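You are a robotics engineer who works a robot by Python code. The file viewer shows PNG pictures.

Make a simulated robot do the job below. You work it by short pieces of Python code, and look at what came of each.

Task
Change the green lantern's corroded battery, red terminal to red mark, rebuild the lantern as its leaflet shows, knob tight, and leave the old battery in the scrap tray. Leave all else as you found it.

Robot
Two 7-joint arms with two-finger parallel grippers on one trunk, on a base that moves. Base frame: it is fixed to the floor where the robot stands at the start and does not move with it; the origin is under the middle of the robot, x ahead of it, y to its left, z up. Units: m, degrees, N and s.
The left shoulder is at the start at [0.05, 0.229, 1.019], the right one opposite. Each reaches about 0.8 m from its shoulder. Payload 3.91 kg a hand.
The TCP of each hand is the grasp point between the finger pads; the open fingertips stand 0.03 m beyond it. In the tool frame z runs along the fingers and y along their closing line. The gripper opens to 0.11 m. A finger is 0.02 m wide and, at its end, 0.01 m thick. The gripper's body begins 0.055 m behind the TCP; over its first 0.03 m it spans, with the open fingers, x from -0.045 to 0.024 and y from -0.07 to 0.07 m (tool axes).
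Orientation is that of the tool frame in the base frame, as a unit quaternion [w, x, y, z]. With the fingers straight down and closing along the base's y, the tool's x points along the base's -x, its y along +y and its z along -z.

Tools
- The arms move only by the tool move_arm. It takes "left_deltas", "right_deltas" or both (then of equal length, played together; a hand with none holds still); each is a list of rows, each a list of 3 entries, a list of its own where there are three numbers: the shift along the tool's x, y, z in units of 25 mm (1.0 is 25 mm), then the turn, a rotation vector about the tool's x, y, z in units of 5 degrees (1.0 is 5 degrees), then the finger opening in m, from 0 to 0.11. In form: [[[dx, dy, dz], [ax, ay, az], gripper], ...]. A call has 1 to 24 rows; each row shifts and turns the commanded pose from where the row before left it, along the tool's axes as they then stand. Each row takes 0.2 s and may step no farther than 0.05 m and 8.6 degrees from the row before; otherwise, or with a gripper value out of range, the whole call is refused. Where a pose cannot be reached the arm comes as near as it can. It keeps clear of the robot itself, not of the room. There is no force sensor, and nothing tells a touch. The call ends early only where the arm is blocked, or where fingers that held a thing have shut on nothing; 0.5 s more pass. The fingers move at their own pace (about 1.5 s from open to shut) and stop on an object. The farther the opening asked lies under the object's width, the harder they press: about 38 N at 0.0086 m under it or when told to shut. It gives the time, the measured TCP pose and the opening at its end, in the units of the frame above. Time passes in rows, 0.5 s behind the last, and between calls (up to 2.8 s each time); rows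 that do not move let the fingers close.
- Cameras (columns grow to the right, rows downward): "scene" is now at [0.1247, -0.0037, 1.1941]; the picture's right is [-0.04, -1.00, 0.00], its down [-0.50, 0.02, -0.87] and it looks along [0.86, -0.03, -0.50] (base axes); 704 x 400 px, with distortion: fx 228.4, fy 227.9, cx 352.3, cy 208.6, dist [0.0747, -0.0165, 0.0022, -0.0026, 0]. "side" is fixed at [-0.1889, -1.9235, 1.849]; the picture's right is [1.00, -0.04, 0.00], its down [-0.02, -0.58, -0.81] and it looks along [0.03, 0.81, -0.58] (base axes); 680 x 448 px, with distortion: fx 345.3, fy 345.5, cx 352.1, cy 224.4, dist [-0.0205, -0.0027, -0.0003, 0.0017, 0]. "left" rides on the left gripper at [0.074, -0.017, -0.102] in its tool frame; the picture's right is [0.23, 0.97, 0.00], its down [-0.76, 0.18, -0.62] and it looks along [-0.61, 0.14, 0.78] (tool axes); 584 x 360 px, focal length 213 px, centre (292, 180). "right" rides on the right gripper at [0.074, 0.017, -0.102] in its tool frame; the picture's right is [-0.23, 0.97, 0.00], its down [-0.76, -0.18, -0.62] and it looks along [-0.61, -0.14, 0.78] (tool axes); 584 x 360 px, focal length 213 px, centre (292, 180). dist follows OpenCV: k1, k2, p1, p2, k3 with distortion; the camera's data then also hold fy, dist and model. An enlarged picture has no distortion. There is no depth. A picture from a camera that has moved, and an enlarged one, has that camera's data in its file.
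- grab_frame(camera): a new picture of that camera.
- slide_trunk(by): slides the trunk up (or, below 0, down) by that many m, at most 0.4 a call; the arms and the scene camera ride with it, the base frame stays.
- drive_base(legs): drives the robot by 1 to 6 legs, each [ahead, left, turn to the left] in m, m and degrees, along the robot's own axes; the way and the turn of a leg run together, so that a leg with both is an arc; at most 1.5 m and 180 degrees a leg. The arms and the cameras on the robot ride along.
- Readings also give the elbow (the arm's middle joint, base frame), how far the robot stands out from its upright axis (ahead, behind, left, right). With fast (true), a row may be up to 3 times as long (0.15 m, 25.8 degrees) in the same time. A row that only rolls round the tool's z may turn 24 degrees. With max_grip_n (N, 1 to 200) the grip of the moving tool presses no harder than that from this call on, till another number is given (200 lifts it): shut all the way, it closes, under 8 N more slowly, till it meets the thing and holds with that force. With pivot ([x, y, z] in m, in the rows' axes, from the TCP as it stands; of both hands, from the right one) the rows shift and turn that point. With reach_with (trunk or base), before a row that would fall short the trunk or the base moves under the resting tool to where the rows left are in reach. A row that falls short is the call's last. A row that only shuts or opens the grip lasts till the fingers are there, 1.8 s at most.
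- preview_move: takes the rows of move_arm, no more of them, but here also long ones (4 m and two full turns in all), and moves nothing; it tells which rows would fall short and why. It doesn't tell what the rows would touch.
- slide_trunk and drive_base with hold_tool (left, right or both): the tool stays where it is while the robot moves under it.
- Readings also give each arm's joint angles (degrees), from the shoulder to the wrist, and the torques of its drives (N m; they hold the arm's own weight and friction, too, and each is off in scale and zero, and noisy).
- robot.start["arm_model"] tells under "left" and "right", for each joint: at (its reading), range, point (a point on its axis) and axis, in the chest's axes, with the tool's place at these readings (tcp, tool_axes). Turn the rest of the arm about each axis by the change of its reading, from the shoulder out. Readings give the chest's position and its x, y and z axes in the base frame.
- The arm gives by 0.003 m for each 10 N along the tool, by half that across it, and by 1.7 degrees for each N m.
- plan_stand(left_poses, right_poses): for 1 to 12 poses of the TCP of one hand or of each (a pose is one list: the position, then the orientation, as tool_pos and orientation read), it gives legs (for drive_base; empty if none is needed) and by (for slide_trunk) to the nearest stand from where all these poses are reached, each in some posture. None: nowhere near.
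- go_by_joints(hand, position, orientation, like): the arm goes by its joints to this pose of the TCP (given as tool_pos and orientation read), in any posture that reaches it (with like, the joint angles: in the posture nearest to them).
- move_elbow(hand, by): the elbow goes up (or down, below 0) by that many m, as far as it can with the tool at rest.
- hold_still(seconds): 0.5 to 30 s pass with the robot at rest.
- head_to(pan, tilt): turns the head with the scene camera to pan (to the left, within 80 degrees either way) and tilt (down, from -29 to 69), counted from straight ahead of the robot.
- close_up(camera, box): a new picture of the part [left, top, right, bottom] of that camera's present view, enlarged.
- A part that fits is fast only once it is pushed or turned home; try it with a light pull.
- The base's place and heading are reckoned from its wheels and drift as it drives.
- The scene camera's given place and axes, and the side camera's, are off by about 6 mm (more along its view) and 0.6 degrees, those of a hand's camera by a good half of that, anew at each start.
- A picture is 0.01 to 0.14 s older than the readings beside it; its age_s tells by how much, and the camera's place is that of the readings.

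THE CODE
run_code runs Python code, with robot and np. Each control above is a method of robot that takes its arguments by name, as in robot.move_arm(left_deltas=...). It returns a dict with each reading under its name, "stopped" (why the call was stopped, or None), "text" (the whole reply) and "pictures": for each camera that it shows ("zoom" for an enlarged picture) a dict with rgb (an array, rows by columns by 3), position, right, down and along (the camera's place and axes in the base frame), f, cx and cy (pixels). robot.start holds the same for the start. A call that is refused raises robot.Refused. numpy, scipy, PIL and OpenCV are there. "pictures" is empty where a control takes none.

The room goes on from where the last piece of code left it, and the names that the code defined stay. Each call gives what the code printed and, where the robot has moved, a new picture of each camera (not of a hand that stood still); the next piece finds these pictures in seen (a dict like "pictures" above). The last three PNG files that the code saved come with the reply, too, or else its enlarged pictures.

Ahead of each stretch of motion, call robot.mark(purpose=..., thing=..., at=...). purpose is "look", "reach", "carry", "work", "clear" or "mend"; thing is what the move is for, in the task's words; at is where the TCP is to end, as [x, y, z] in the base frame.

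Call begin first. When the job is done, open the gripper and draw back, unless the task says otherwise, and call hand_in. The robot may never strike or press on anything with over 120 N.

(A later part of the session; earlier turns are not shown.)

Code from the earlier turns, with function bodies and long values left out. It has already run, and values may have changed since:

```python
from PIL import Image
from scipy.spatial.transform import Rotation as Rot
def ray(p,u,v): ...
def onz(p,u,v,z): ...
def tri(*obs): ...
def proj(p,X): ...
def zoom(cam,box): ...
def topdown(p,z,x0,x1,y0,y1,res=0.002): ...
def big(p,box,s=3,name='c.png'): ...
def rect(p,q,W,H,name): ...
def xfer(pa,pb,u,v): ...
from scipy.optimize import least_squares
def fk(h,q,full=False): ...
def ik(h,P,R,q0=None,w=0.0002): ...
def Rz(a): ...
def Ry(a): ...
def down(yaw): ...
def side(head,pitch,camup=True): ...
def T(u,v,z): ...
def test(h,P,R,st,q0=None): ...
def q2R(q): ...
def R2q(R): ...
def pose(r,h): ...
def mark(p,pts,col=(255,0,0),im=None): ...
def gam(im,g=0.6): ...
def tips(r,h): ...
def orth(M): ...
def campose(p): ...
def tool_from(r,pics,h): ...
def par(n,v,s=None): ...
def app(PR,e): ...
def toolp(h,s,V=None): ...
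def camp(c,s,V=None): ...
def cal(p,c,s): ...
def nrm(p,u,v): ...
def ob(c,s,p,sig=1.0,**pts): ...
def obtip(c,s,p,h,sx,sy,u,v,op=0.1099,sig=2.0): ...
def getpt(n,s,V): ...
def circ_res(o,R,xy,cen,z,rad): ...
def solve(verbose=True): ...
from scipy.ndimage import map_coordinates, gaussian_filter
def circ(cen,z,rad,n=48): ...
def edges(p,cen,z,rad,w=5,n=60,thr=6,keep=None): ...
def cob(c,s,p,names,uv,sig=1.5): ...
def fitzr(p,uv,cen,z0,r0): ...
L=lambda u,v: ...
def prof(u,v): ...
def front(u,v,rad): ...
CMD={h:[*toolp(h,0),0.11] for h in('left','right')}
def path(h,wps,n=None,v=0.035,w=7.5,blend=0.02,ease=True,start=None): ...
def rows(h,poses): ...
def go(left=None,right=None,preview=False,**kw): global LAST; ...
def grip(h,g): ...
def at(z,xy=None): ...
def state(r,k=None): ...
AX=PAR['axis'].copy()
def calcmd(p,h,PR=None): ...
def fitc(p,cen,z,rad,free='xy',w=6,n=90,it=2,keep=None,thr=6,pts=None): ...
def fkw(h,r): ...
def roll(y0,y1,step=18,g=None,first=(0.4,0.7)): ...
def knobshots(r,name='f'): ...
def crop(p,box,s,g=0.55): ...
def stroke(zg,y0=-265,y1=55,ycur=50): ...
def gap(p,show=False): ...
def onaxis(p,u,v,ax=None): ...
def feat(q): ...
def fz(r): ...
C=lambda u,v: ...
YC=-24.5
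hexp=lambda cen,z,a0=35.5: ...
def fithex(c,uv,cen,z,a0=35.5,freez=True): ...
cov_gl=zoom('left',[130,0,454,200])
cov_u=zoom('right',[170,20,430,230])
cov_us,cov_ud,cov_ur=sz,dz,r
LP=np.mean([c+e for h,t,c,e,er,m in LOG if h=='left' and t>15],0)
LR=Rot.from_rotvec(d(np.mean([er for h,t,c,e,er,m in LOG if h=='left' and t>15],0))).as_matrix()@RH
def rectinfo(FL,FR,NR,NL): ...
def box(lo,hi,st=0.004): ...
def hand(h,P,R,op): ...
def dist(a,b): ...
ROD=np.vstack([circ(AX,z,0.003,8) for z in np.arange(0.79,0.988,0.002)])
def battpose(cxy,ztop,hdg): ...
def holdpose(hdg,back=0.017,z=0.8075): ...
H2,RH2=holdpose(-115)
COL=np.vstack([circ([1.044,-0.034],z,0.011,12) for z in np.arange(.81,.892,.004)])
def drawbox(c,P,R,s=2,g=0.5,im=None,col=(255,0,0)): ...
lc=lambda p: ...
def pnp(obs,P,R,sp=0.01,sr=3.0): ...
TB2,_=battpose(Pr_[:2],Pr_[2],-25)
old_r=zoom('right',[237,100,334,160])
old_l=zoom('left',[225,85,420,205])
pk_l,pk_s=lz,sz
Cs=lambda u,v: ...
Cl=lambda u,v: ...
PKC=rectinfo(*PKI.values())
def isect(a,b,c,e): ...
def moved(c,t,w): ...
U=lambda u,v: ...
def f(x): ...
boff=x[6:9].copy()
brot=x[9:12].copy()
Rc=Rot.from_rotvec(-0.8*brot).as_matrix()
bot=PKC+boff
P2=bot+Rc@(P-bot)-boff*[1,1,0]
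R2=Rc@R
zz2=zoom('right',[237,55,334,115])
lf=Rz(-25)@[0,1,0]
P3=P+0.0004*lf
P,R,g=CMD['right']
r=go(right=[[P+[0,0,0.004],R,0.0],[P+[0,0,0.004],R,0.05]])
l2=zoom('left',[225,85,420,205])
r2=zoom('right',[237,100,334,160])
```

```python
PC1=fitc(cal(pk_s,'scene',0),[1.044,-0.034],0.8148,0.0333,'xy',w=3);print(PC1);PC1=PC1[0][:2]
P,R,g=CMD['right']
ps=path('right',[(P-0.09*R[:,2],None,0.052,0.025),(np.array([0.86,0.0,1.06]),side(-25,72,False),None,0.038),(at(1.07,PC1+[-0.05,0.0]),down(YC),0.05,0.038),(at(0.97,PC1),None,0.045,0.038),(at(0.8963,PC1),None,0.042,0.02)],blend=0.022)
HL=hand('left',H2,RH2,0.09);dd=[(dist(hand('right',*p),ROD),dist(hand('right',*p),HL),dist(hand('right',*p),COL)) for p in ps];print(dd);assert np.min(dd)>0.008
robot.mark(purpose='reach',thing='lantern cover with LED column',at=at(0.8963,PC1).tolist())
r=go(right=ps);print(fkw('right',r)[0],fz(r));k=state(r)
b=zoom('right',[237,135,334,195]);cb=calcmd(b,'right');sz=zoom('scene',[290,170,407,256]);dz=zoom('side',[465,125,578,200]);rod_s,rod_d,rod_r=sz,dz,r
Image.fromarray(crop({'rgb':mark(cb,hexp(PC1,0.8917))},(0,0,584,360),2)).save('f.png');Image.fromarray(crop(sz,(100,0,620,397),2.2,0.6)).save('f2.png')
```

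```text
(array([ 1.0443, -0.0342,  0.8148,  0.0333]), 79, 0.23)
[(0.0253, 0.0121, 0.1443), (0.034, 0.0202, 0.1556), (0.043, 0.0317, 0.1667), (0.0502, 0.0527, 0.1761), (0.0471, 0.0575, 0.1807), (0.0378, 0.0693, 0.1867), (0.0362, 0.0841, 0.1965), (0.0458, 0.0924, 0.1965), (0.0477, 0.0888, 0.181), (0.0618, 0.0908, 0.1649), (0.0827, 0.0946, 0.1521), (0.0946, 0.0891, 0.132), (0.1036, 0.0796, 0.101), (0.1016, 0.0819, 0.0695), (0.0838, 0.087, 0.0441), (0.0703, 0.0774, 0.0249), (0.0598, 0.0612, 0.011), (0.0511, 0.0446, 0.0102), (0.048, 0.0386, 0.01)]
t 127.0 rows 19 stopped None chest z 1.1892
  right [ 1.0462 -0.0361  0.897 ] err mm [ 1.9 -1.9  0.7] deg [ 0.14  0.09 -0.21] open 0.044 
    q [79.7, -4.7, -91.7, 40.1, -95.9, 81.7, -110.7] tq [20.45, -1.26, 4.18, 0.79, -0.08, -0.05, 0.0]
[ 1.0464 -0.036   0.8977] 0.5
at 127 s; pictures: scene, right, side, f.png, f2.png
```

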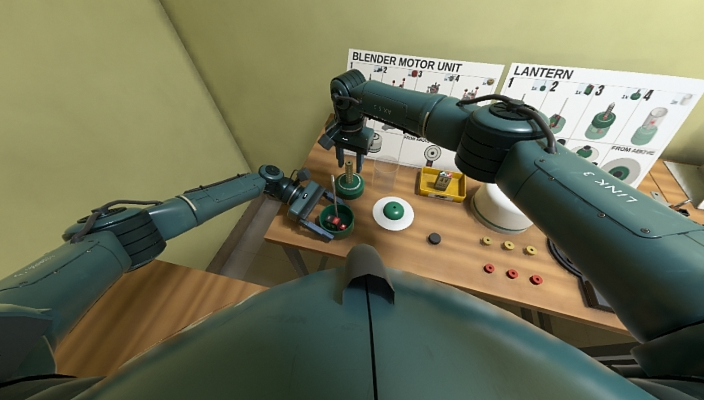

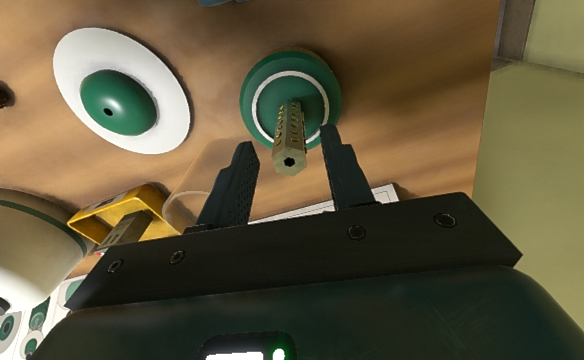

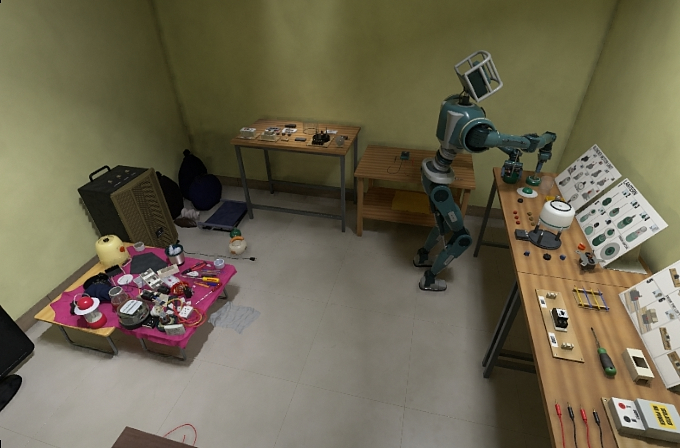

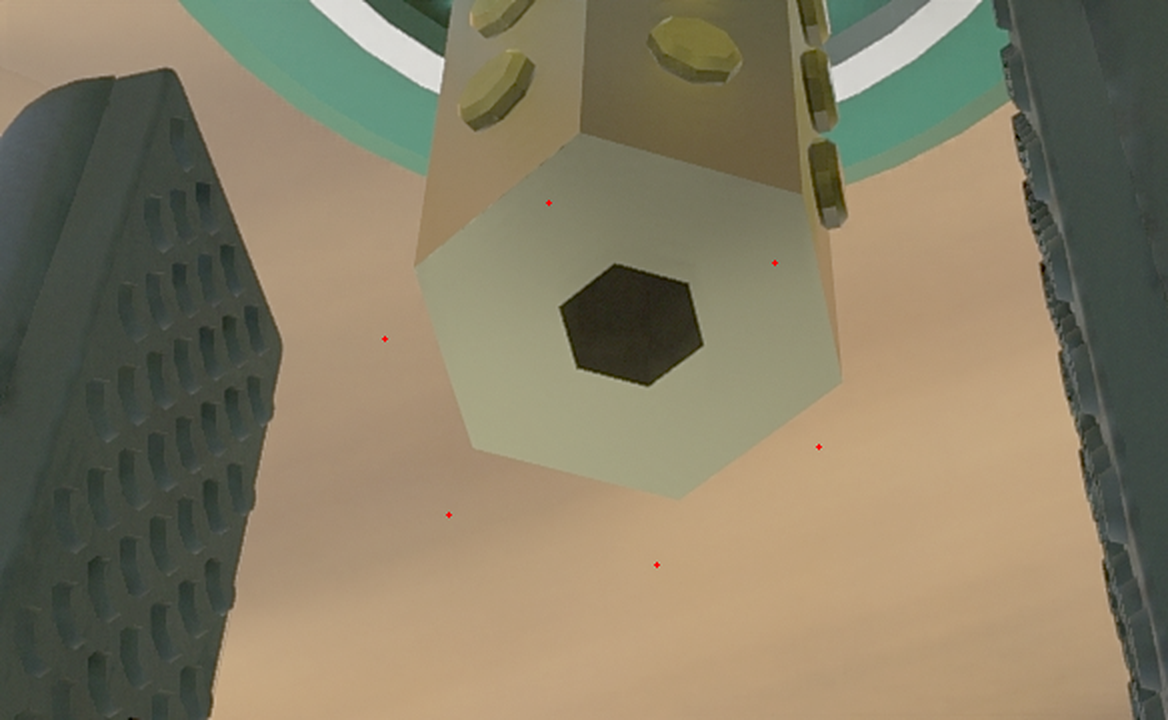

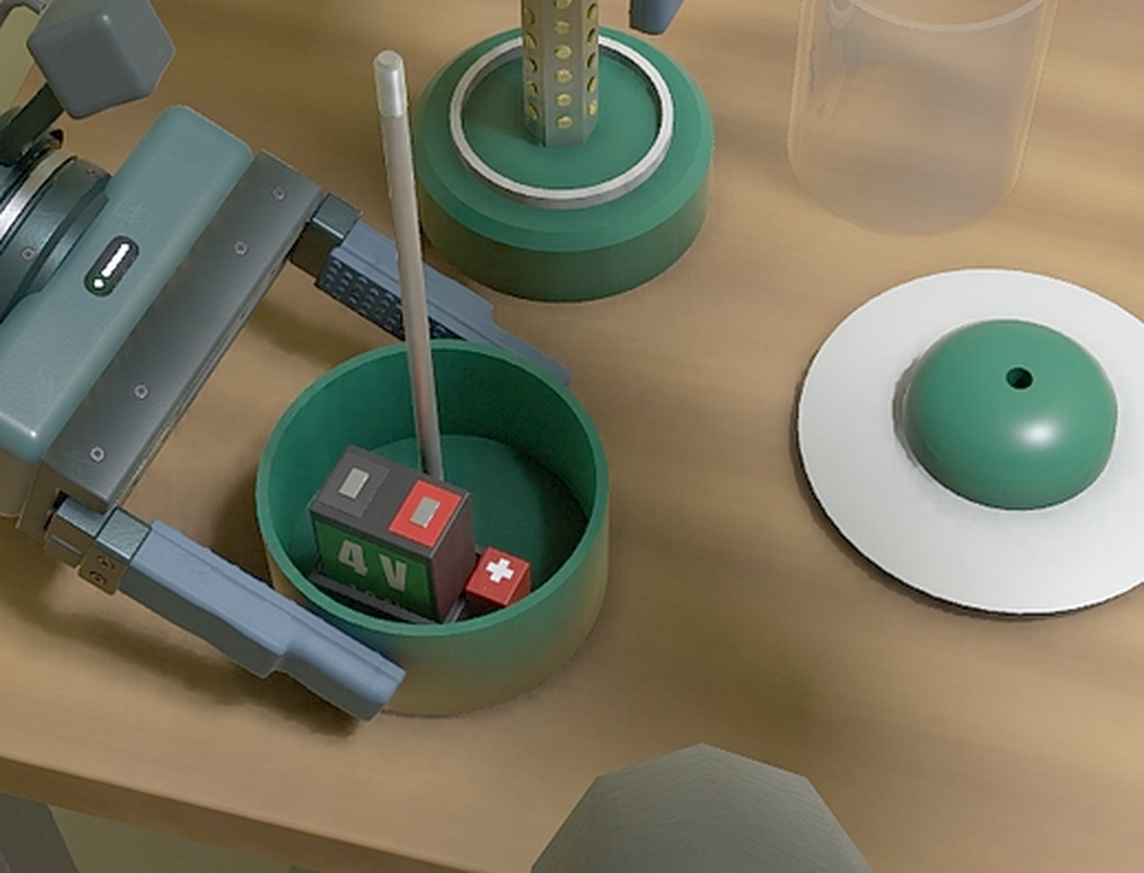

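```python
x,e=fithex(cb,np.array([(581,132),(802,194),(843,382),(680,499),(473,448),(415,267)])/2,PC1,0.8912,freez=False);print(x,e)
PC2=x[:2].copy()
r=go(right=[[at(0.896,PC2),down(YC),0.032],[at(0.896,PC2),down(YC),0.0]],max_grip_n=25);print(fkw('right',r)[0],fz(r))
assert 0.017<r['right_opening']<0.022
AX2=np.array([0.9058,-0.0001])
robot.mark(purpose='carry',thing='lantern cover with LED column',at=at(0.942,AX2).tolist())
CX3=AX2+[-0.0022,0.0009]
ps=path('right',[(at(0.97,PC2),None,None,0.025),(at(1.125,PC2+(CX3-PC2)*0.2),None,None,0.036),(at(1.125,CX3),None,None,0.026),(at(1.082,CX3),None,None,0.013)],blend=0.016)
for p in ps: print(p[0])
r=go(right=ps);print(fkw('right',r)[0],fz(r));k=state(r)
a=zoom('right',[170,20,430,230]);sz=zoom('scene',[270,140,410,250]);dz=zoom('side',[465,125,578,200])
Image.fromarray(np.hstack([gam(cov_u['rgb']),gam(a['rgb'])])).save('f.png');Image.fromarray(crop(sz,(150,0,500,397),2.5,0.7)).save('f2.png');Image.fromarray(crop(dz,(150,0,500,420),2.2)).save('f3.png')
```

```text
[ 1.0423 -0.0309  0.8912 34.7403] [-1.1 -1.9  2.8 -0.9  2.5  0.7  0.2  2.3 -1.5  1.2 -2.8 -0.  -0.1]
t 128.4 rows 2 stopped None chest z 1.1892
  right [ 1.0425 -0.0316  0.8979] err mm [ 0.2 -0.7  1.9] deg [ 0.14  0.09 -0.1 ] open 0.0201 
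    q [79.7, -5.0, -91.8, 40.4, -96.0, 81.7, -110.0] tq [21.0, -0.54, 4.04, 0.88, -0.1, -0.12, 0.07]
[ 1.0443 -0.0322  0.8977] -0.7
[ 1.0423 -0.0309  0.9111]
[ 1.0423 -0.0309  0.9361]
[ 1.0419 -0.0308  0.9618]
[ 1.0381 -0.03    0.9932]
[ 1.0319 -0.0285  1.0285]
[ 1.0255 -0.0271  1.0639]
[ 1.019  -0.0256  1.0989]
[ 1.0061 -0.0226  1.1223]
[ 0.9822 -0.0172  1.125 ]
[ 0.9569 -0.0114  1.125 ]
[ 0.9315 -0.0056  1.125 ]
[ 0.9096 -0.0006  1.1232]
[0.9037 0.0008 1.1132]
[0.9036 0.0008 1.1002]
[0.9036 0.0008 1.0872]
[0.9036 0.0008 1.082 ]
t 132.1 rows 16 stopped None chest z 1.1894
  right [0.9035 0.0002 1.0819] err mm [-0.1 -0.6 -0.1] deg [ 0.14  0.09 -0.1 ] open 0.02 
    q [98.3, 5.8, -85.0, 84.1, -82.3, 96.6, -77.0] tq [17.49, 0.11, 6.1, -0.29, -0.12, -0.05, 0.0]
[0.9052 0.0005 1.0827] 0.4
at 132 s; pictures: scene, right, side, f.png, f2.png, f3.png
```

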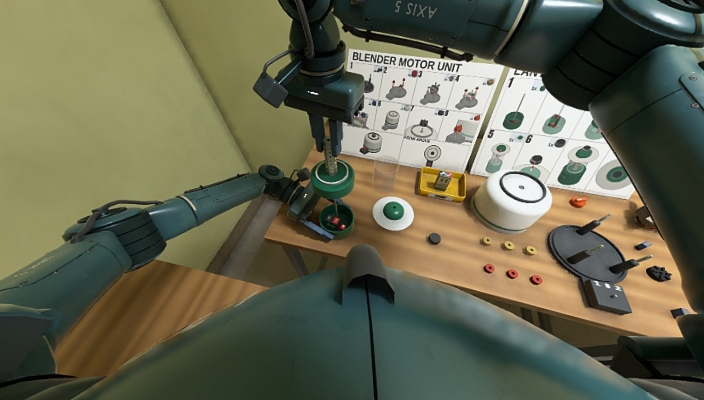

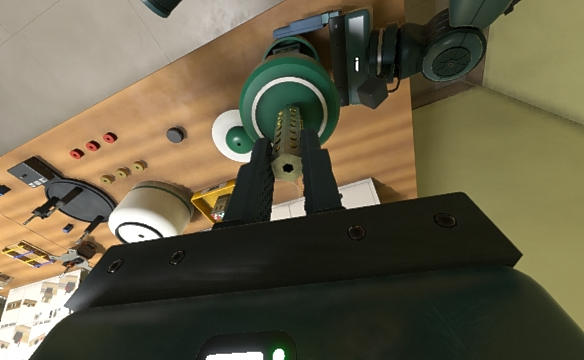

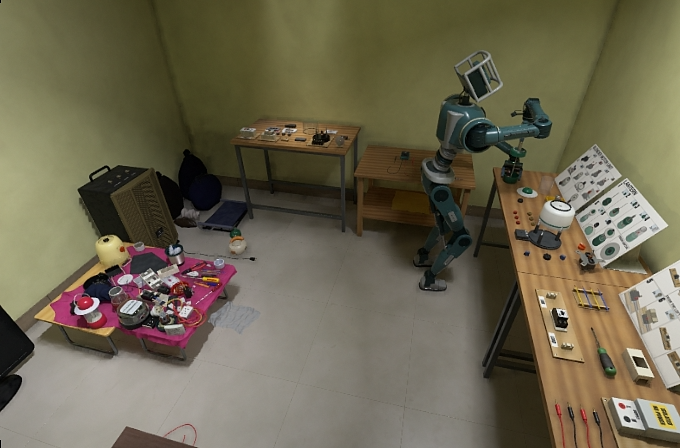

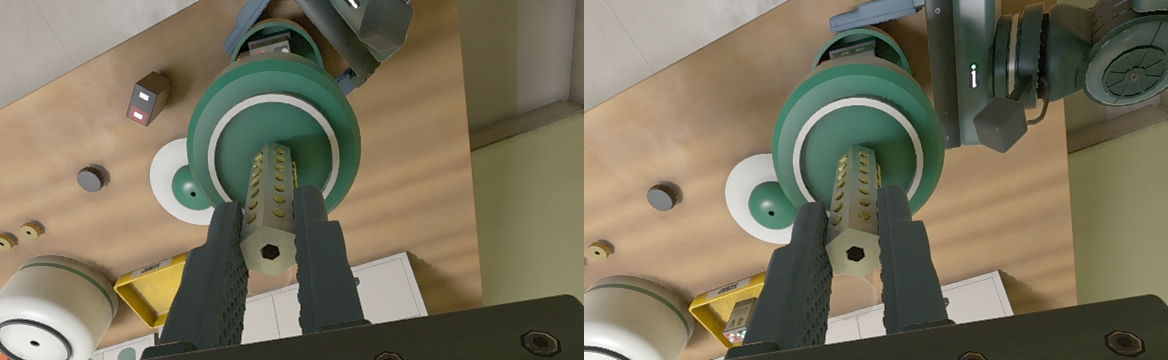

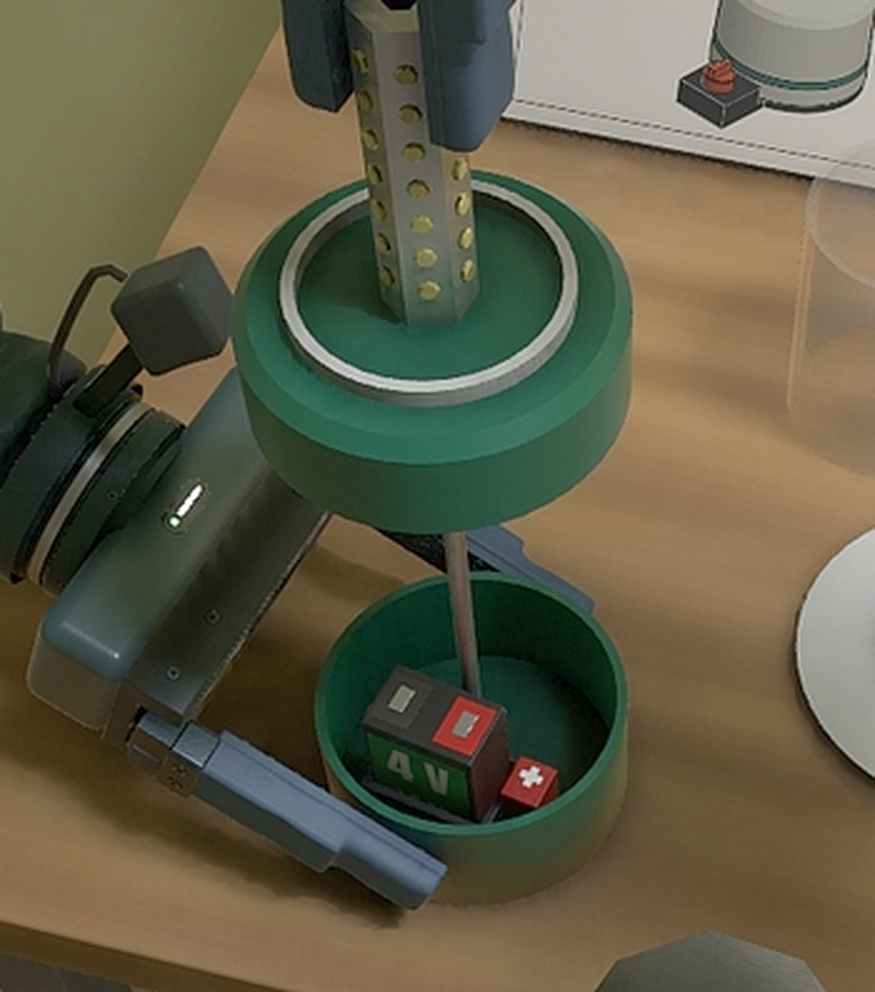

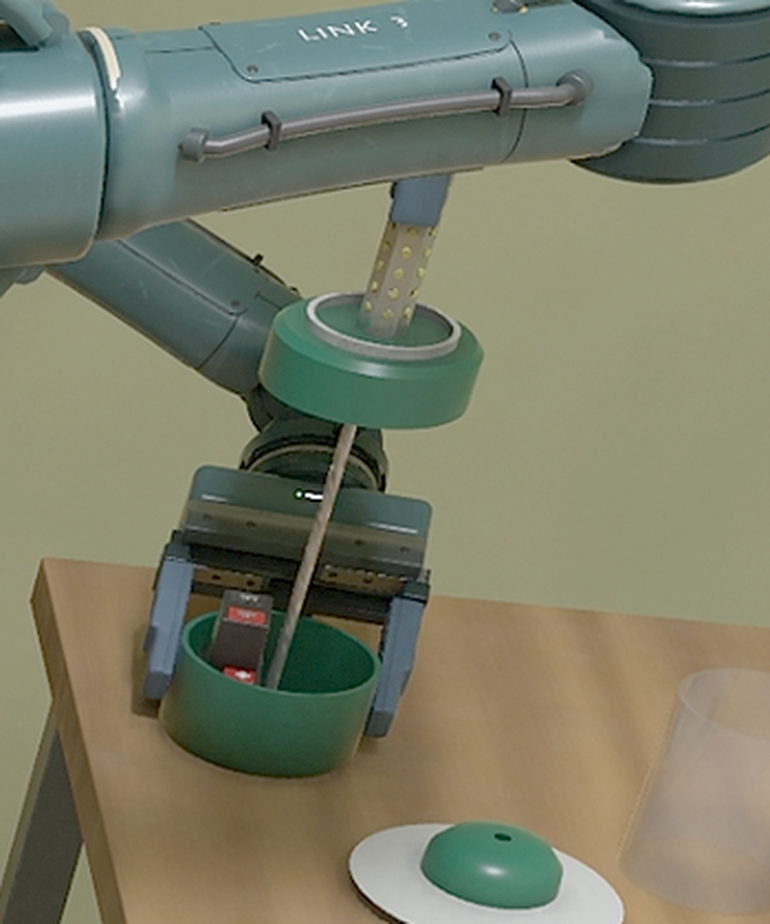

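```python
def latdir(p):
    n=AX2-p['position'][:2];n/=np.linalg.norm(n);return np.array([-n[1],n[0]])
def sil(p,z,rad,w=0.002,dz=0.003,cen=None):
    """lateral offset (m) and half width of a vertical cylinder's outline at height z"""
    cen=AX2 if cen is None else cen;t=np.r_[latdir(p),0];im=gaussian_filter(p['rgb'].astype(float),(0.6,0.6,0));res=[]
    for sg in(-1,1):
        s=sg*rad+np.arange(-w,w,0.00005);pr=0
        for z_ in np.linspace(z-dz,z+dz,13):
            uv=proj(p,at(z_,cen)+s[:,None]*t)-0.5
            pr=pr+np.stack([map_coordinates(im[...,c],[uv[:,1],uv[:,0]],order=3,prefilter=False) for c in range(3)],1)
        g=np.linalg.norm(np.gradient(pr,axis=0),axis=1);res.append(s[g.argmax()])
    return (res[0]+res[1])/2,(res[1]-res[0])/2
def mm(x): return np.round(np.array(x)*1000,2).tolist()
for n,p in(('scene',rod_s),('side',rod_d),('side',cov_ud)):
    c=cal(p,n,0);print(n,'rod',[mm(sil(c,z,0.003)) for z in(0.9,0.92,0.94,0.955,0.965,0.98)])
cs,cd=cal(sz,'scene',0),cal(dz,'side',0)
print('now rod',[mm(sil(cs,z,0.003)) for z in(0.85,0.87,0.885)],[mm(sil(cd,z,0.003)) for z in(0.88,0.9,0.92,0.935)])
for n,c in(('scene',cs),('side',cd)): print(n,'skirt',[mm(sil(c,z,0.046,0.004)) for z in(0.974,0.98,0.986)],'col',[mm(sil(c,z,0.0105,0.003)) for z in(1.015,1.03)])
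def fit2(cs_,cen,z,rad,ws=(4,2),keeps=(None,None)):
    x=np.r_[cen,z]
    for it in range(3):
        E=[(c,np.array([nrm(c,*a) for a in edges(c,x[:2],x[2],rad,w=w if it==0 else 2,n=90,keep=kp)])) for c,w,kp in zip(cs_,ws,keeps)]
        s=least_squares(lambda y:np.concatenate([circ_res(*campose(c),xy,y[:2],y[2],rad)*c['f'] for c,xy in E]),x,x_scale=1e-3,loss='cauchy',f_scale=0.5);x=s.x
    return x,np.median(np.abs(s.fun)).round(2)
print('ring',fit2((cs,cd),AX2+[-.001,0],1.0005,0.0333),fitc(cs,AX2,1.0005,0.0333,'xyz',w=3))
print('ring before',fit2((cal(cov_us,'scene',0),cal(cov_ud,'side',0)),AX,1.0415,0.0333))
print('in hand',fitc(calcmd(a,'right'),CX3,1.0005,0.0333,'xyz',w=3),CX3)
```

```text
scene rod [[-0.0, 2.9], [-0.1, 2.7], [-0.03, 2.82], [0.1, 2.9], [0.1, 2.85], [0.07, 3.02]]
side rod [[0.52, 2.92], [0.55, 2.95], [0.45, 2.8], [0.45, 2.85], [-0.68, 1.68], [0.15, 1.2]]
side rod [[0.22, 1.28], [-0.48, 2.73], [0.52, 1.58], [0.55, 1.65], [0.52, 1.58], [-0.7, 2.75]]
now rod [[-0.08, 2.88], [-0.08, 2.78], [-0.15, 2.85]] [[0.4, 2.7], [-0.13, 2.33], [0.57, 3.02], [0.45, 2.9]]
scene skirt [[-0.25, 46.3], [-0.3, 46.35], [-0.35, 46.25]] col [[-0.3, 11.0], [0.85, 9.9]]
side skirt [[0.3, 45.8], [0.35, 45.85], [0.25, 45.8]] col [[0.88, 10.08], [-0.07, 10.98]]
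ring (array([ 0.9041, -0.0006,  1.0009]), np.float64(0.23)) (array([ 0.9042, -0.0006,  1.0007,  0.0333]), 85, 0.15)
ring before (array([ 0.907 , -0.0003,  1.0408]), np.float64(0.36))
in hand (array([0.9053, 0.0003, 0.9991, 0.0333]), 67, 0.13) [0.9036 0.0008]
at 132 s; pictures: none, as the robot has not moved
```

```python
CX4=CX3+[0.0002,0.0002]
r=go(right=[[at(z,CX4),down(YC),0.0] for z in(1.079,1.075,1.071,1.068)]);print(fkw('right',r)[0],fz(r))
a2=zoom('right',[170,20,430,230]);sz=zoom('scene',[270,140,410,250]);dz=zoom('side',[465,125,578,200]);cs,cd=cal(sz,'scene',0),cal(dz,'side',0)
print('rod',[mm(sil(cs,z,0.003)) for z in(0.85,0.87)],[mm(sil(cd,z,0.003)) for z in(0.88,0.92)])
for n,c in(('scene',cs),('side',cd)): print(n,'skirt',[mm(sil(c,z-0.014,0.046,0.004)) for z in(0.974,0.98,0.986)])
print('in hand',fitc(calcmd(a2,'right'),CX3+[.0017,-.0005],0.9851,0.0333,'xyz',w=3),fitc(cs,AX2,0.9865,0.0333,'yz',w=5))
```

```text
t 133.2 rows 4 stopped None chest z 1.1894
  right [0.9038 0.0007 1.0695] err mm [ 0.  -0.3  1.5] deg [ 0.14  0.09 -0.1 ] open 0.02 
    q [97.0, 5.8, -85.9, 84.6, -83.3, 95.4, -76.8] tq [17.57, 0.5, 6.34, -0.08, -0.13, -0.05, 0.05]
[0.9047 0.0017 1.0688] 0.2
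rod [[-0.13, 2.92], [-0.05, 2.8]] [[0.4, 2.7], [0.57, 3.02]]
scene skirt [[0.65, 46.15], [0.47, 46.18], [1.75, 47.6]]
side skirt [[0.62, 45.78], [0.6, 45.8], [0.57, 45.72]]
in hand (array([0.9055, 0.0005, 0.9851, 0.0333]), 64, 0.13) (array([0.9058, 0.0003, 0.9855, 0.0333]), 83, 0.22)
at 133 s; pictures: scene, right, side, 232_zoom.png, 233_zoom.png, 234_zoom.png
```

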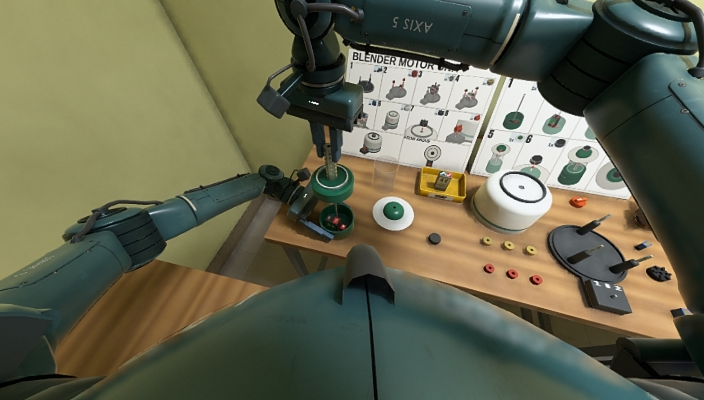

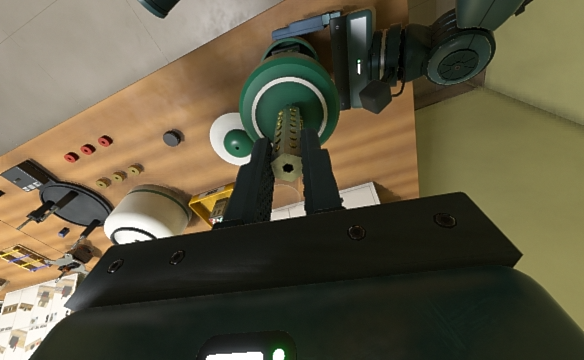

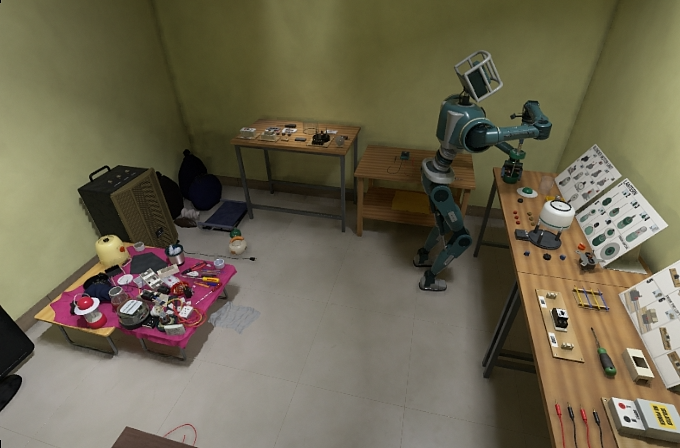

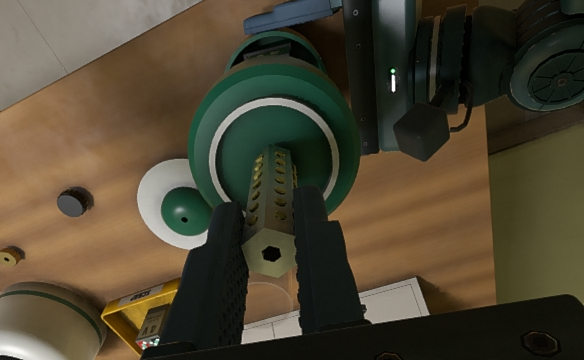

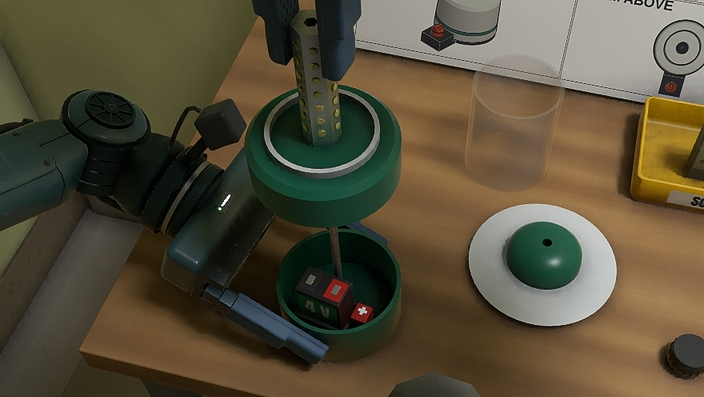

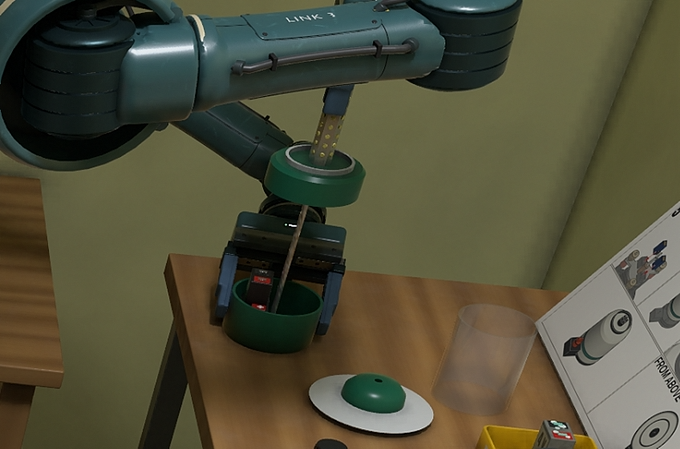

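```python
CX5=CX3+[0.0002,-0.0002]
r=go(right=path('right',[(at(1.04,CX5),None,None,0.008),(at(0.948,CX5),None,None,0.014)],blend=0.0));print(fkw('right',r)[0],fz(r))
assert fz(r)<5
r=go(right=[[at(z,CX5),down(YC),0.0] for z in(0.944,0.941,0.938)]);print(fkw('right',r)[0],fz(r))
a2=zoom('right',[170,20,430,230]);sz=zoom('scene',[280,165,397,245]);dz=zoom('side',[465,125,578,200]);lz=zoom('left',[190,10,514,210])
print(fitc(cal(sz,'scene',0),AX2,0.8607,0.0333,'yz',w=3))
Image.fromarray(np.hstack([gam(a2['rgb']),gam(lz['rgb'])])).save('f.png');Image.fromarray(crop(sz,(150,0,500,397),2.2,0.6)).save('f2.png');Image.fromarray(crop(dz,(150,50,450,400),2.2)).save('f3.png')
```

```text
t 136.0 rows 12 stopped None chest z 1.1894
  right [0.9049 0.0006 0.9478] err mm [ 1.1  0.  -0.2] deg [ 0.16  0.2  -0.1 ] open 0.02 
    q [86.1, 6.1, -94.5, 85.3, -93.3, 84.8, -76.6] tq [18.31, 0.34, 6.29, 0.15, -0.3, -0.07, 0.1]
[0.9056 0.0004 0.9479] -1.5
t 136.8 rows 3 stopped None chest z 1.1896
  right [0.9051 0.001  0.942 ] err mm [1.3 0.4 4. ] deg [ 0.14  0.09 -0.21] open 0.02 
    q [85.6, 6.0, -94.8, 85.0, -93.8, 84.4, -76.7] tq [13.19, -0.71, 3.84, -0.08, -0.35, -0.51, -0.02]
[0.9063 0.0004 0.9428] 11.8
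(array([ 0.9058, -0.0007,  0.8614,  0.0333]), 78, 0.13)
at 137 s; pictures: scene, right, side, f.png, f2.png, f3.png
```

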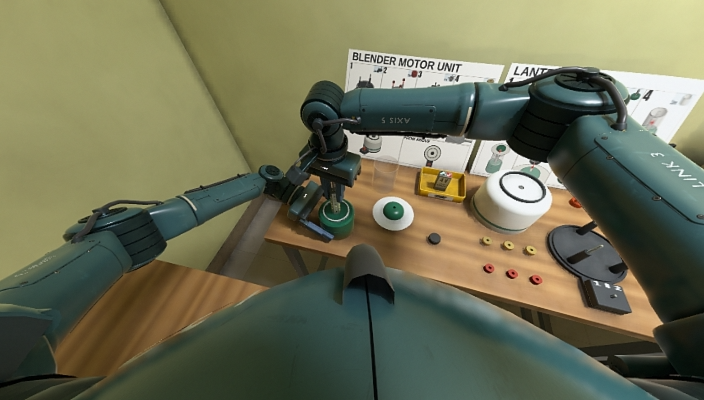

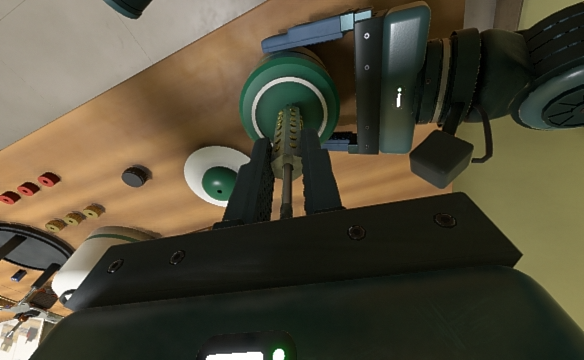

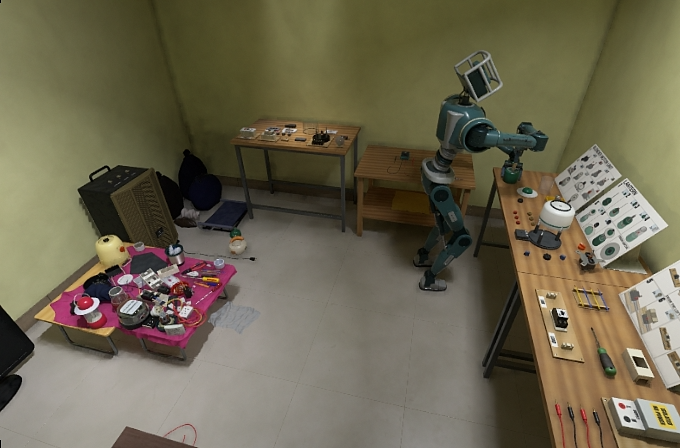

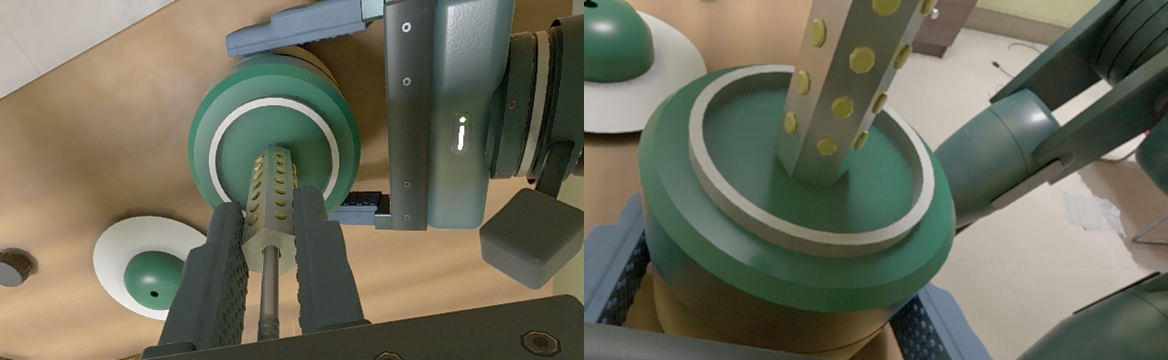

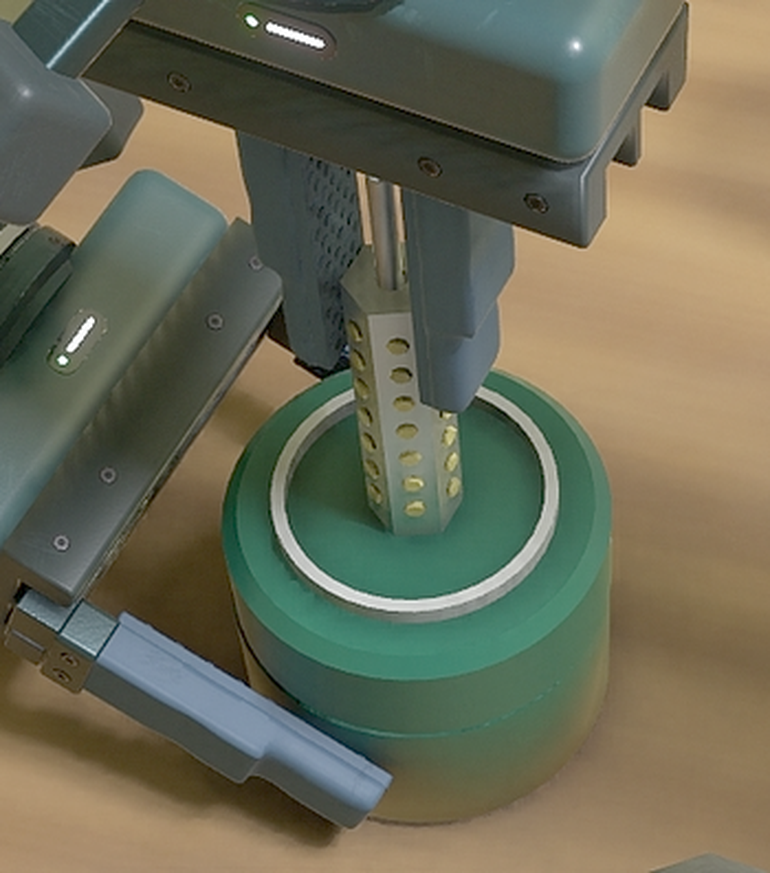

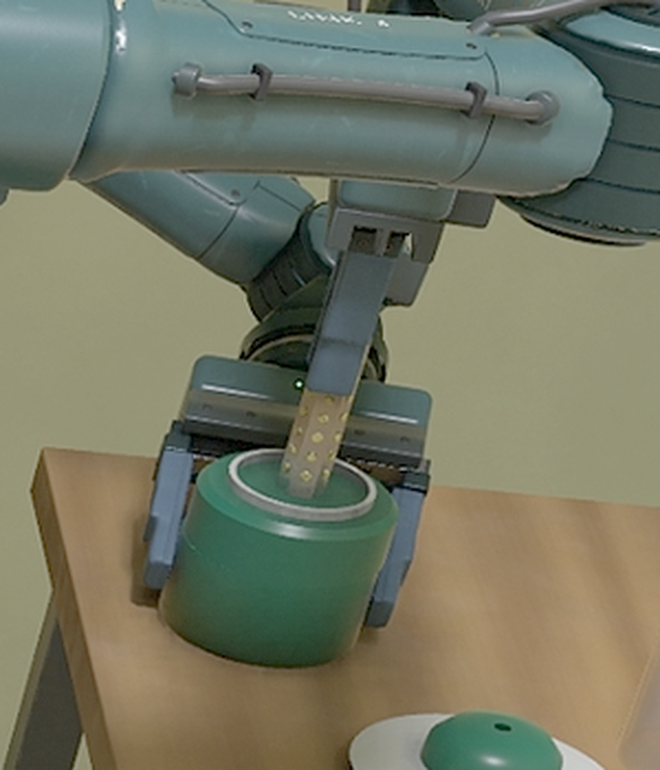

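```python
robot.mark(purpose='clear',thing='lantern cover',at=at(1.04,AX2).tolist())
r=go(right=[[at(0.9415,CX5),down(YC),0.0],[at(0.9415,CX5),down(YC),0.045]])
PG1=np.array([1.0615,-0.1425])
robot.mark(purpose='reach',thing='lantern globe',at=at(0.87,PG1).tolist())
ps=path('right',[(at(1.045,CX5),None,0.06,0.03),(at(1.045,AX2+(PG1-AX2)*0.55),down(-20),0.094,0.036),(at(0.945,PG1),down(-15),0.094,0.036),(at(0.870,PG1),None,0.094,0.02)],blend=0.018)
GL=np.vstack([circ(PG1,z,0.037) for z in(0.85,0.86,0.87)])
dd=[(dist(hand('right',*p),ROD),dist(hand('right',*p),GL)) for p in ps];print(dd);assert np.min(dd)>0.007
r=go(right=ps);print(fkw('right',r)[0],fz(r))
a=zoom('right',[170,20,430,230]);c=calcmd(a,'right');fg=fitc(c,PG1,0.870,0.037,'xy',w=6);print(fg)
sz=zoom('scene',[280,165,397,231]);lz=zoom('left',[190,10,514,210]);ring_l=lz
print('ring',fitc(cal(sz,'scene',0),AX2,0.8607,0.0333,'xy',w=3),fitc(lc(lz),AX2,0.8607,0.0333,'xyz',w=3),'old',fitc(calcmd(cov_gl,'left',(LP,LR)),AX,0.8607,0.0333,'xyz',w=3))
Image.fromarray(np.hstack([gam(mark(c,np.vstack([circ(fg[0],0.870,0.037),circ(fg[0],0.781,0.037)]))),gam(lz['rgb'])])).save('f.png');Image.fromarray(crop(zoom('scene',[280,165,397,245]),(150,0,500,397),2.2,0.6)).save('f2.png')
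```

```text
t 137.7 rows 2 stopped None chest z 1.1894
  right [0.9029 0.0005 0.9429] err mm [-0.9 -0.1  1.4] deg [ 0.14  0.09 -0.1 ] open 0.0445 
    q [85.7, 5.9, -94.8, 85.2, -93.8, 84.4, -76.4] tq [18.1, -0.85, 6.19, 0.85, -0.07, 0.01, 0.04]
[(0.0207, 0.1688), (0.0228, 0.1805), (0.025, 0.1955), (0.0339, 0.2043), (0.0402, 0.1896), (0.0584, 0.1699), (0.0839, 0.1541), (0.1054, 0.1338), (0.1238, 0.1072), (0.1177, 0.0818), (0.1194, 0.0574), (0.1154, 0.0366), (0.1062, 0.0188), (0.0988, 0.01), (0.0949, 0.01), (0.0943, 0.01)]
t 141.4 rows 16 stopped None chest z 1.1895
  right [ 1.0624 -0.141   0.8714] err mm [0.9 1.5 1.4] deg [ 0.11 -0.01 -0.29] open 0.0942 
    q [78.4, 9.8, -93.9, 48.1, -94.7, 78.0, -126.2] tq [20.82, -0.05, 4.53, 0.49, -0.17, -0.08, 0.06]
[ 1.063  -0.142   0.8717] 0.5
(array([ 1.0618, -0.1426,  0.87  ,  0.037 ]), 40, 1.12)
ring (array([ 0.9062, -0.0003,  0.8607,  0.0333]), 84, 0.15) (array([ 0.9069, -0.0003,  0.8605,  0.0333]), 72, 0.19) old (array([0.9069, 0.0011, 0.8608, 0.0333]), 77, 0.19)
at 141 s; pictures: scene, right, side, f.png, f2.png
```

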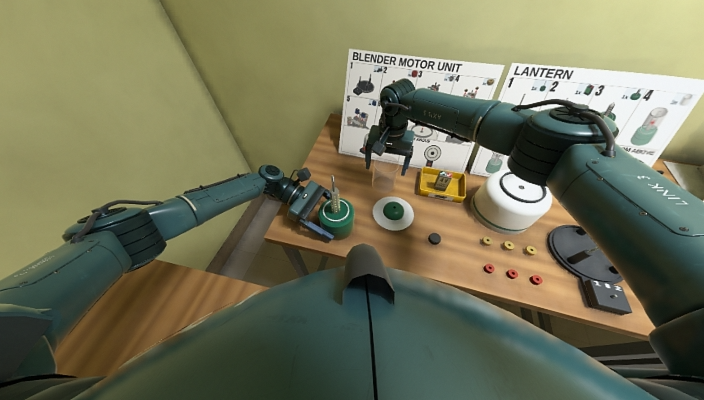

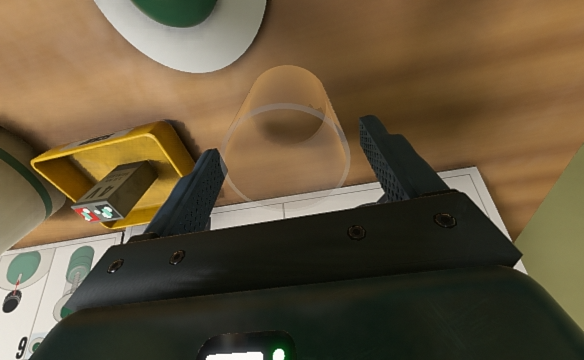

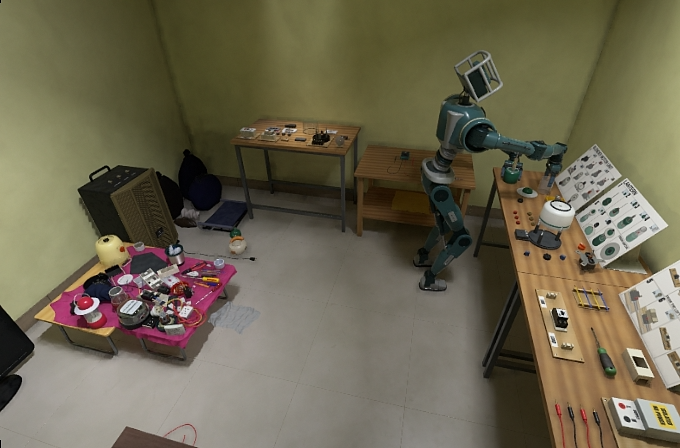

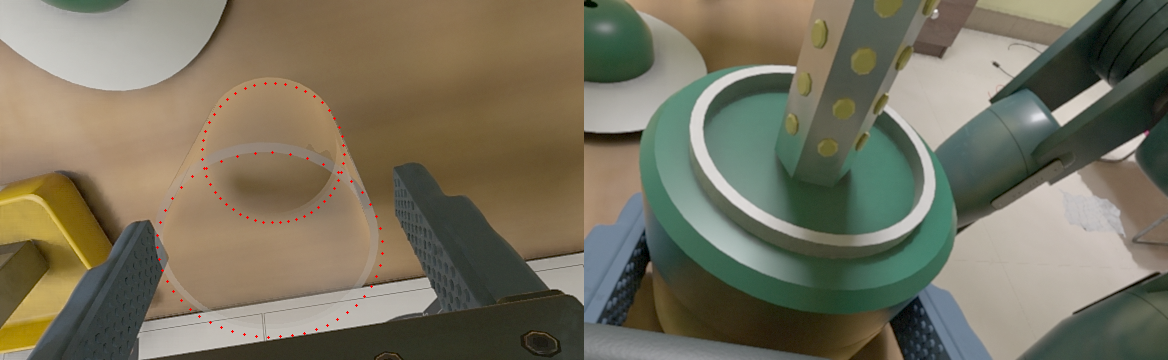

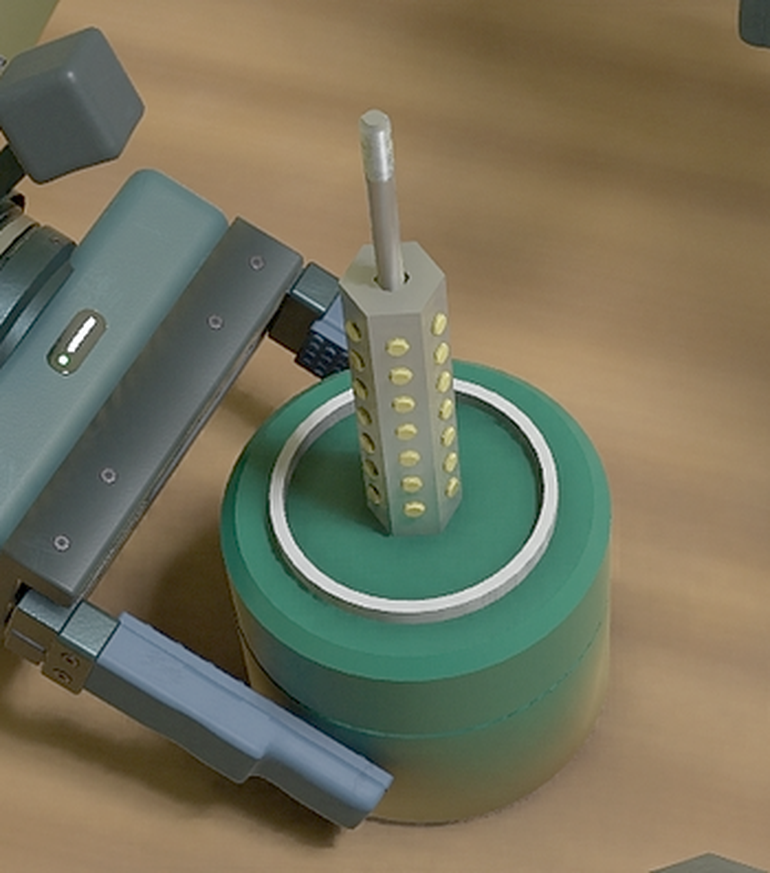

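```python
fg=fitc(c,PG1,0.8685,0.037,'xy',pts=np.array([(262,143),(156.5,240),(378.5,243)]),it=1);print(fg)
fg=fitc(c,fg[0][:2],0.8685,0.037,'xy',w=3);print(fg);PG2=fg[0][:2];assert np.linalg.norm(PG2-PG1)<0.005
r=go(right=[[at(0.869,PG2),down(-15),0.086],[at(0.869,PG2),down(-15),0.0]],max_grip_n=15);print(fkw('right',r)[0],fz(r))
assert 0.070<r['right_opening']<0.077
robot.mark(purpose='carry',thing='lantern globe',at=at(0.945,AX2).tolist())
GX2=np.array([0.9058,-0.0001])
ps=path('right',[(at(0.94,PG2),None,None,0.025),(at(1.105,PG2+(GX2-PG2)*0.3),down(-10),None,0.038),(at(1.10,GX2),down(0),None,0.03),(at(0.953,GX2),None,None,0.02)],blend=0.016)
for p in ps: print(p[0])
print(dist(hand('right',at(0.944,GX2),down(0),0.092),HL))
r=go(right=ps);print(fkw('right',r)[0],fz(r))
a=zoom('right',[215,55,377,160]);sz=zoom('scene',[280,180,397,246]);dz=zoom('side',[465,125,578,200]);lz=zoom('left',[205,30,420,170])
Image.fromarray(crop(a,(0,0,584,360),2.2,0.7)).save('f.png');Image.fromarray(crop(lz,(0,0,584,360),2.2,0.7)).save('f2.png');Image.fromarray(crop(sz,(220,60,470,310),4,0.7)).save('f3.png')
```

```text
(array([ 1.0595, -0.1427,  0.8685,  0.037 ]), 3, 0.16)
(array([ 1.0595, -0.1425,  0.8685,  0.037 ]), 64, 0.86)
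t 142.9 rows 2 stopped None chest z 1.1894
  right [ 1.06   -0.144   0.8706] err mm [ 0.5 -1.5  1.6] deg [ 0.11 -0.01 -0.29] open 0.0731 
    q [78.3, 10.3, -94.0, 49.1, -94.8, 77.8, -125.7] tq [20.87, -0.14, 4.39, 0.93, -0.06, -0.05, 0.05]
[ 1.061  -0.1424  0.8705] 0.3
[ 1.0595 -0.1425  0.8838]
[ 1.0595 -0.1424  0.9086]
[ 1.0587 -0.1417  0.9341]
[ 1.0523 -0.1357  0.9657]
[ 1.0426 -0.1268  1.0007]
[ 1.0328 -0.1177  1.0358]
[ 1.0229 -0.1086  1.0707]
[ 1.0108 -0.0973  1.0988]
[ 0.9911 -0.0791  1.1039]
[ 0.9694 -0.059   1.103 ]
[ 0.9477 -0.0389  1.1019]
[ 0.926  -0.0189  1.1009]
[ 0.9091 -0.0032  1.0958]
[ 0.9058 -0.0001  1.0789]
[ 0.9058 -0.0001  1.0592]
[ 0.9058 -0.0001  1.0396]
[ 0.9058 -0.0001  1.0199]
[ 0.9058 -0.0001  1.0002]
[ 0.9058 -0.0001  0.9805]
[ 0.9058 -0.0001  0.9609]
[ 0.9058 -0.0001  0.953 ]
0.0198
t 147.6 rows 21 stopped None chest z 1.1893
  right [0.9078 0.0009 0.9545] err mm [2.  1.  1.5] deg [-0.11  0.   -0.46] open 0.073 
    q [87.0, 5.9, -94.5, 85.0, -92.5, 85.2, -100.9] tq [17.59, -0.95, 6.63, 0.22, 0.02, 0.1, -0.04]
[0.9072 0.0004 0.9539] 0.4
at 148 s; pictures: scene, right, side, f.png, f2.png, f3.png
```

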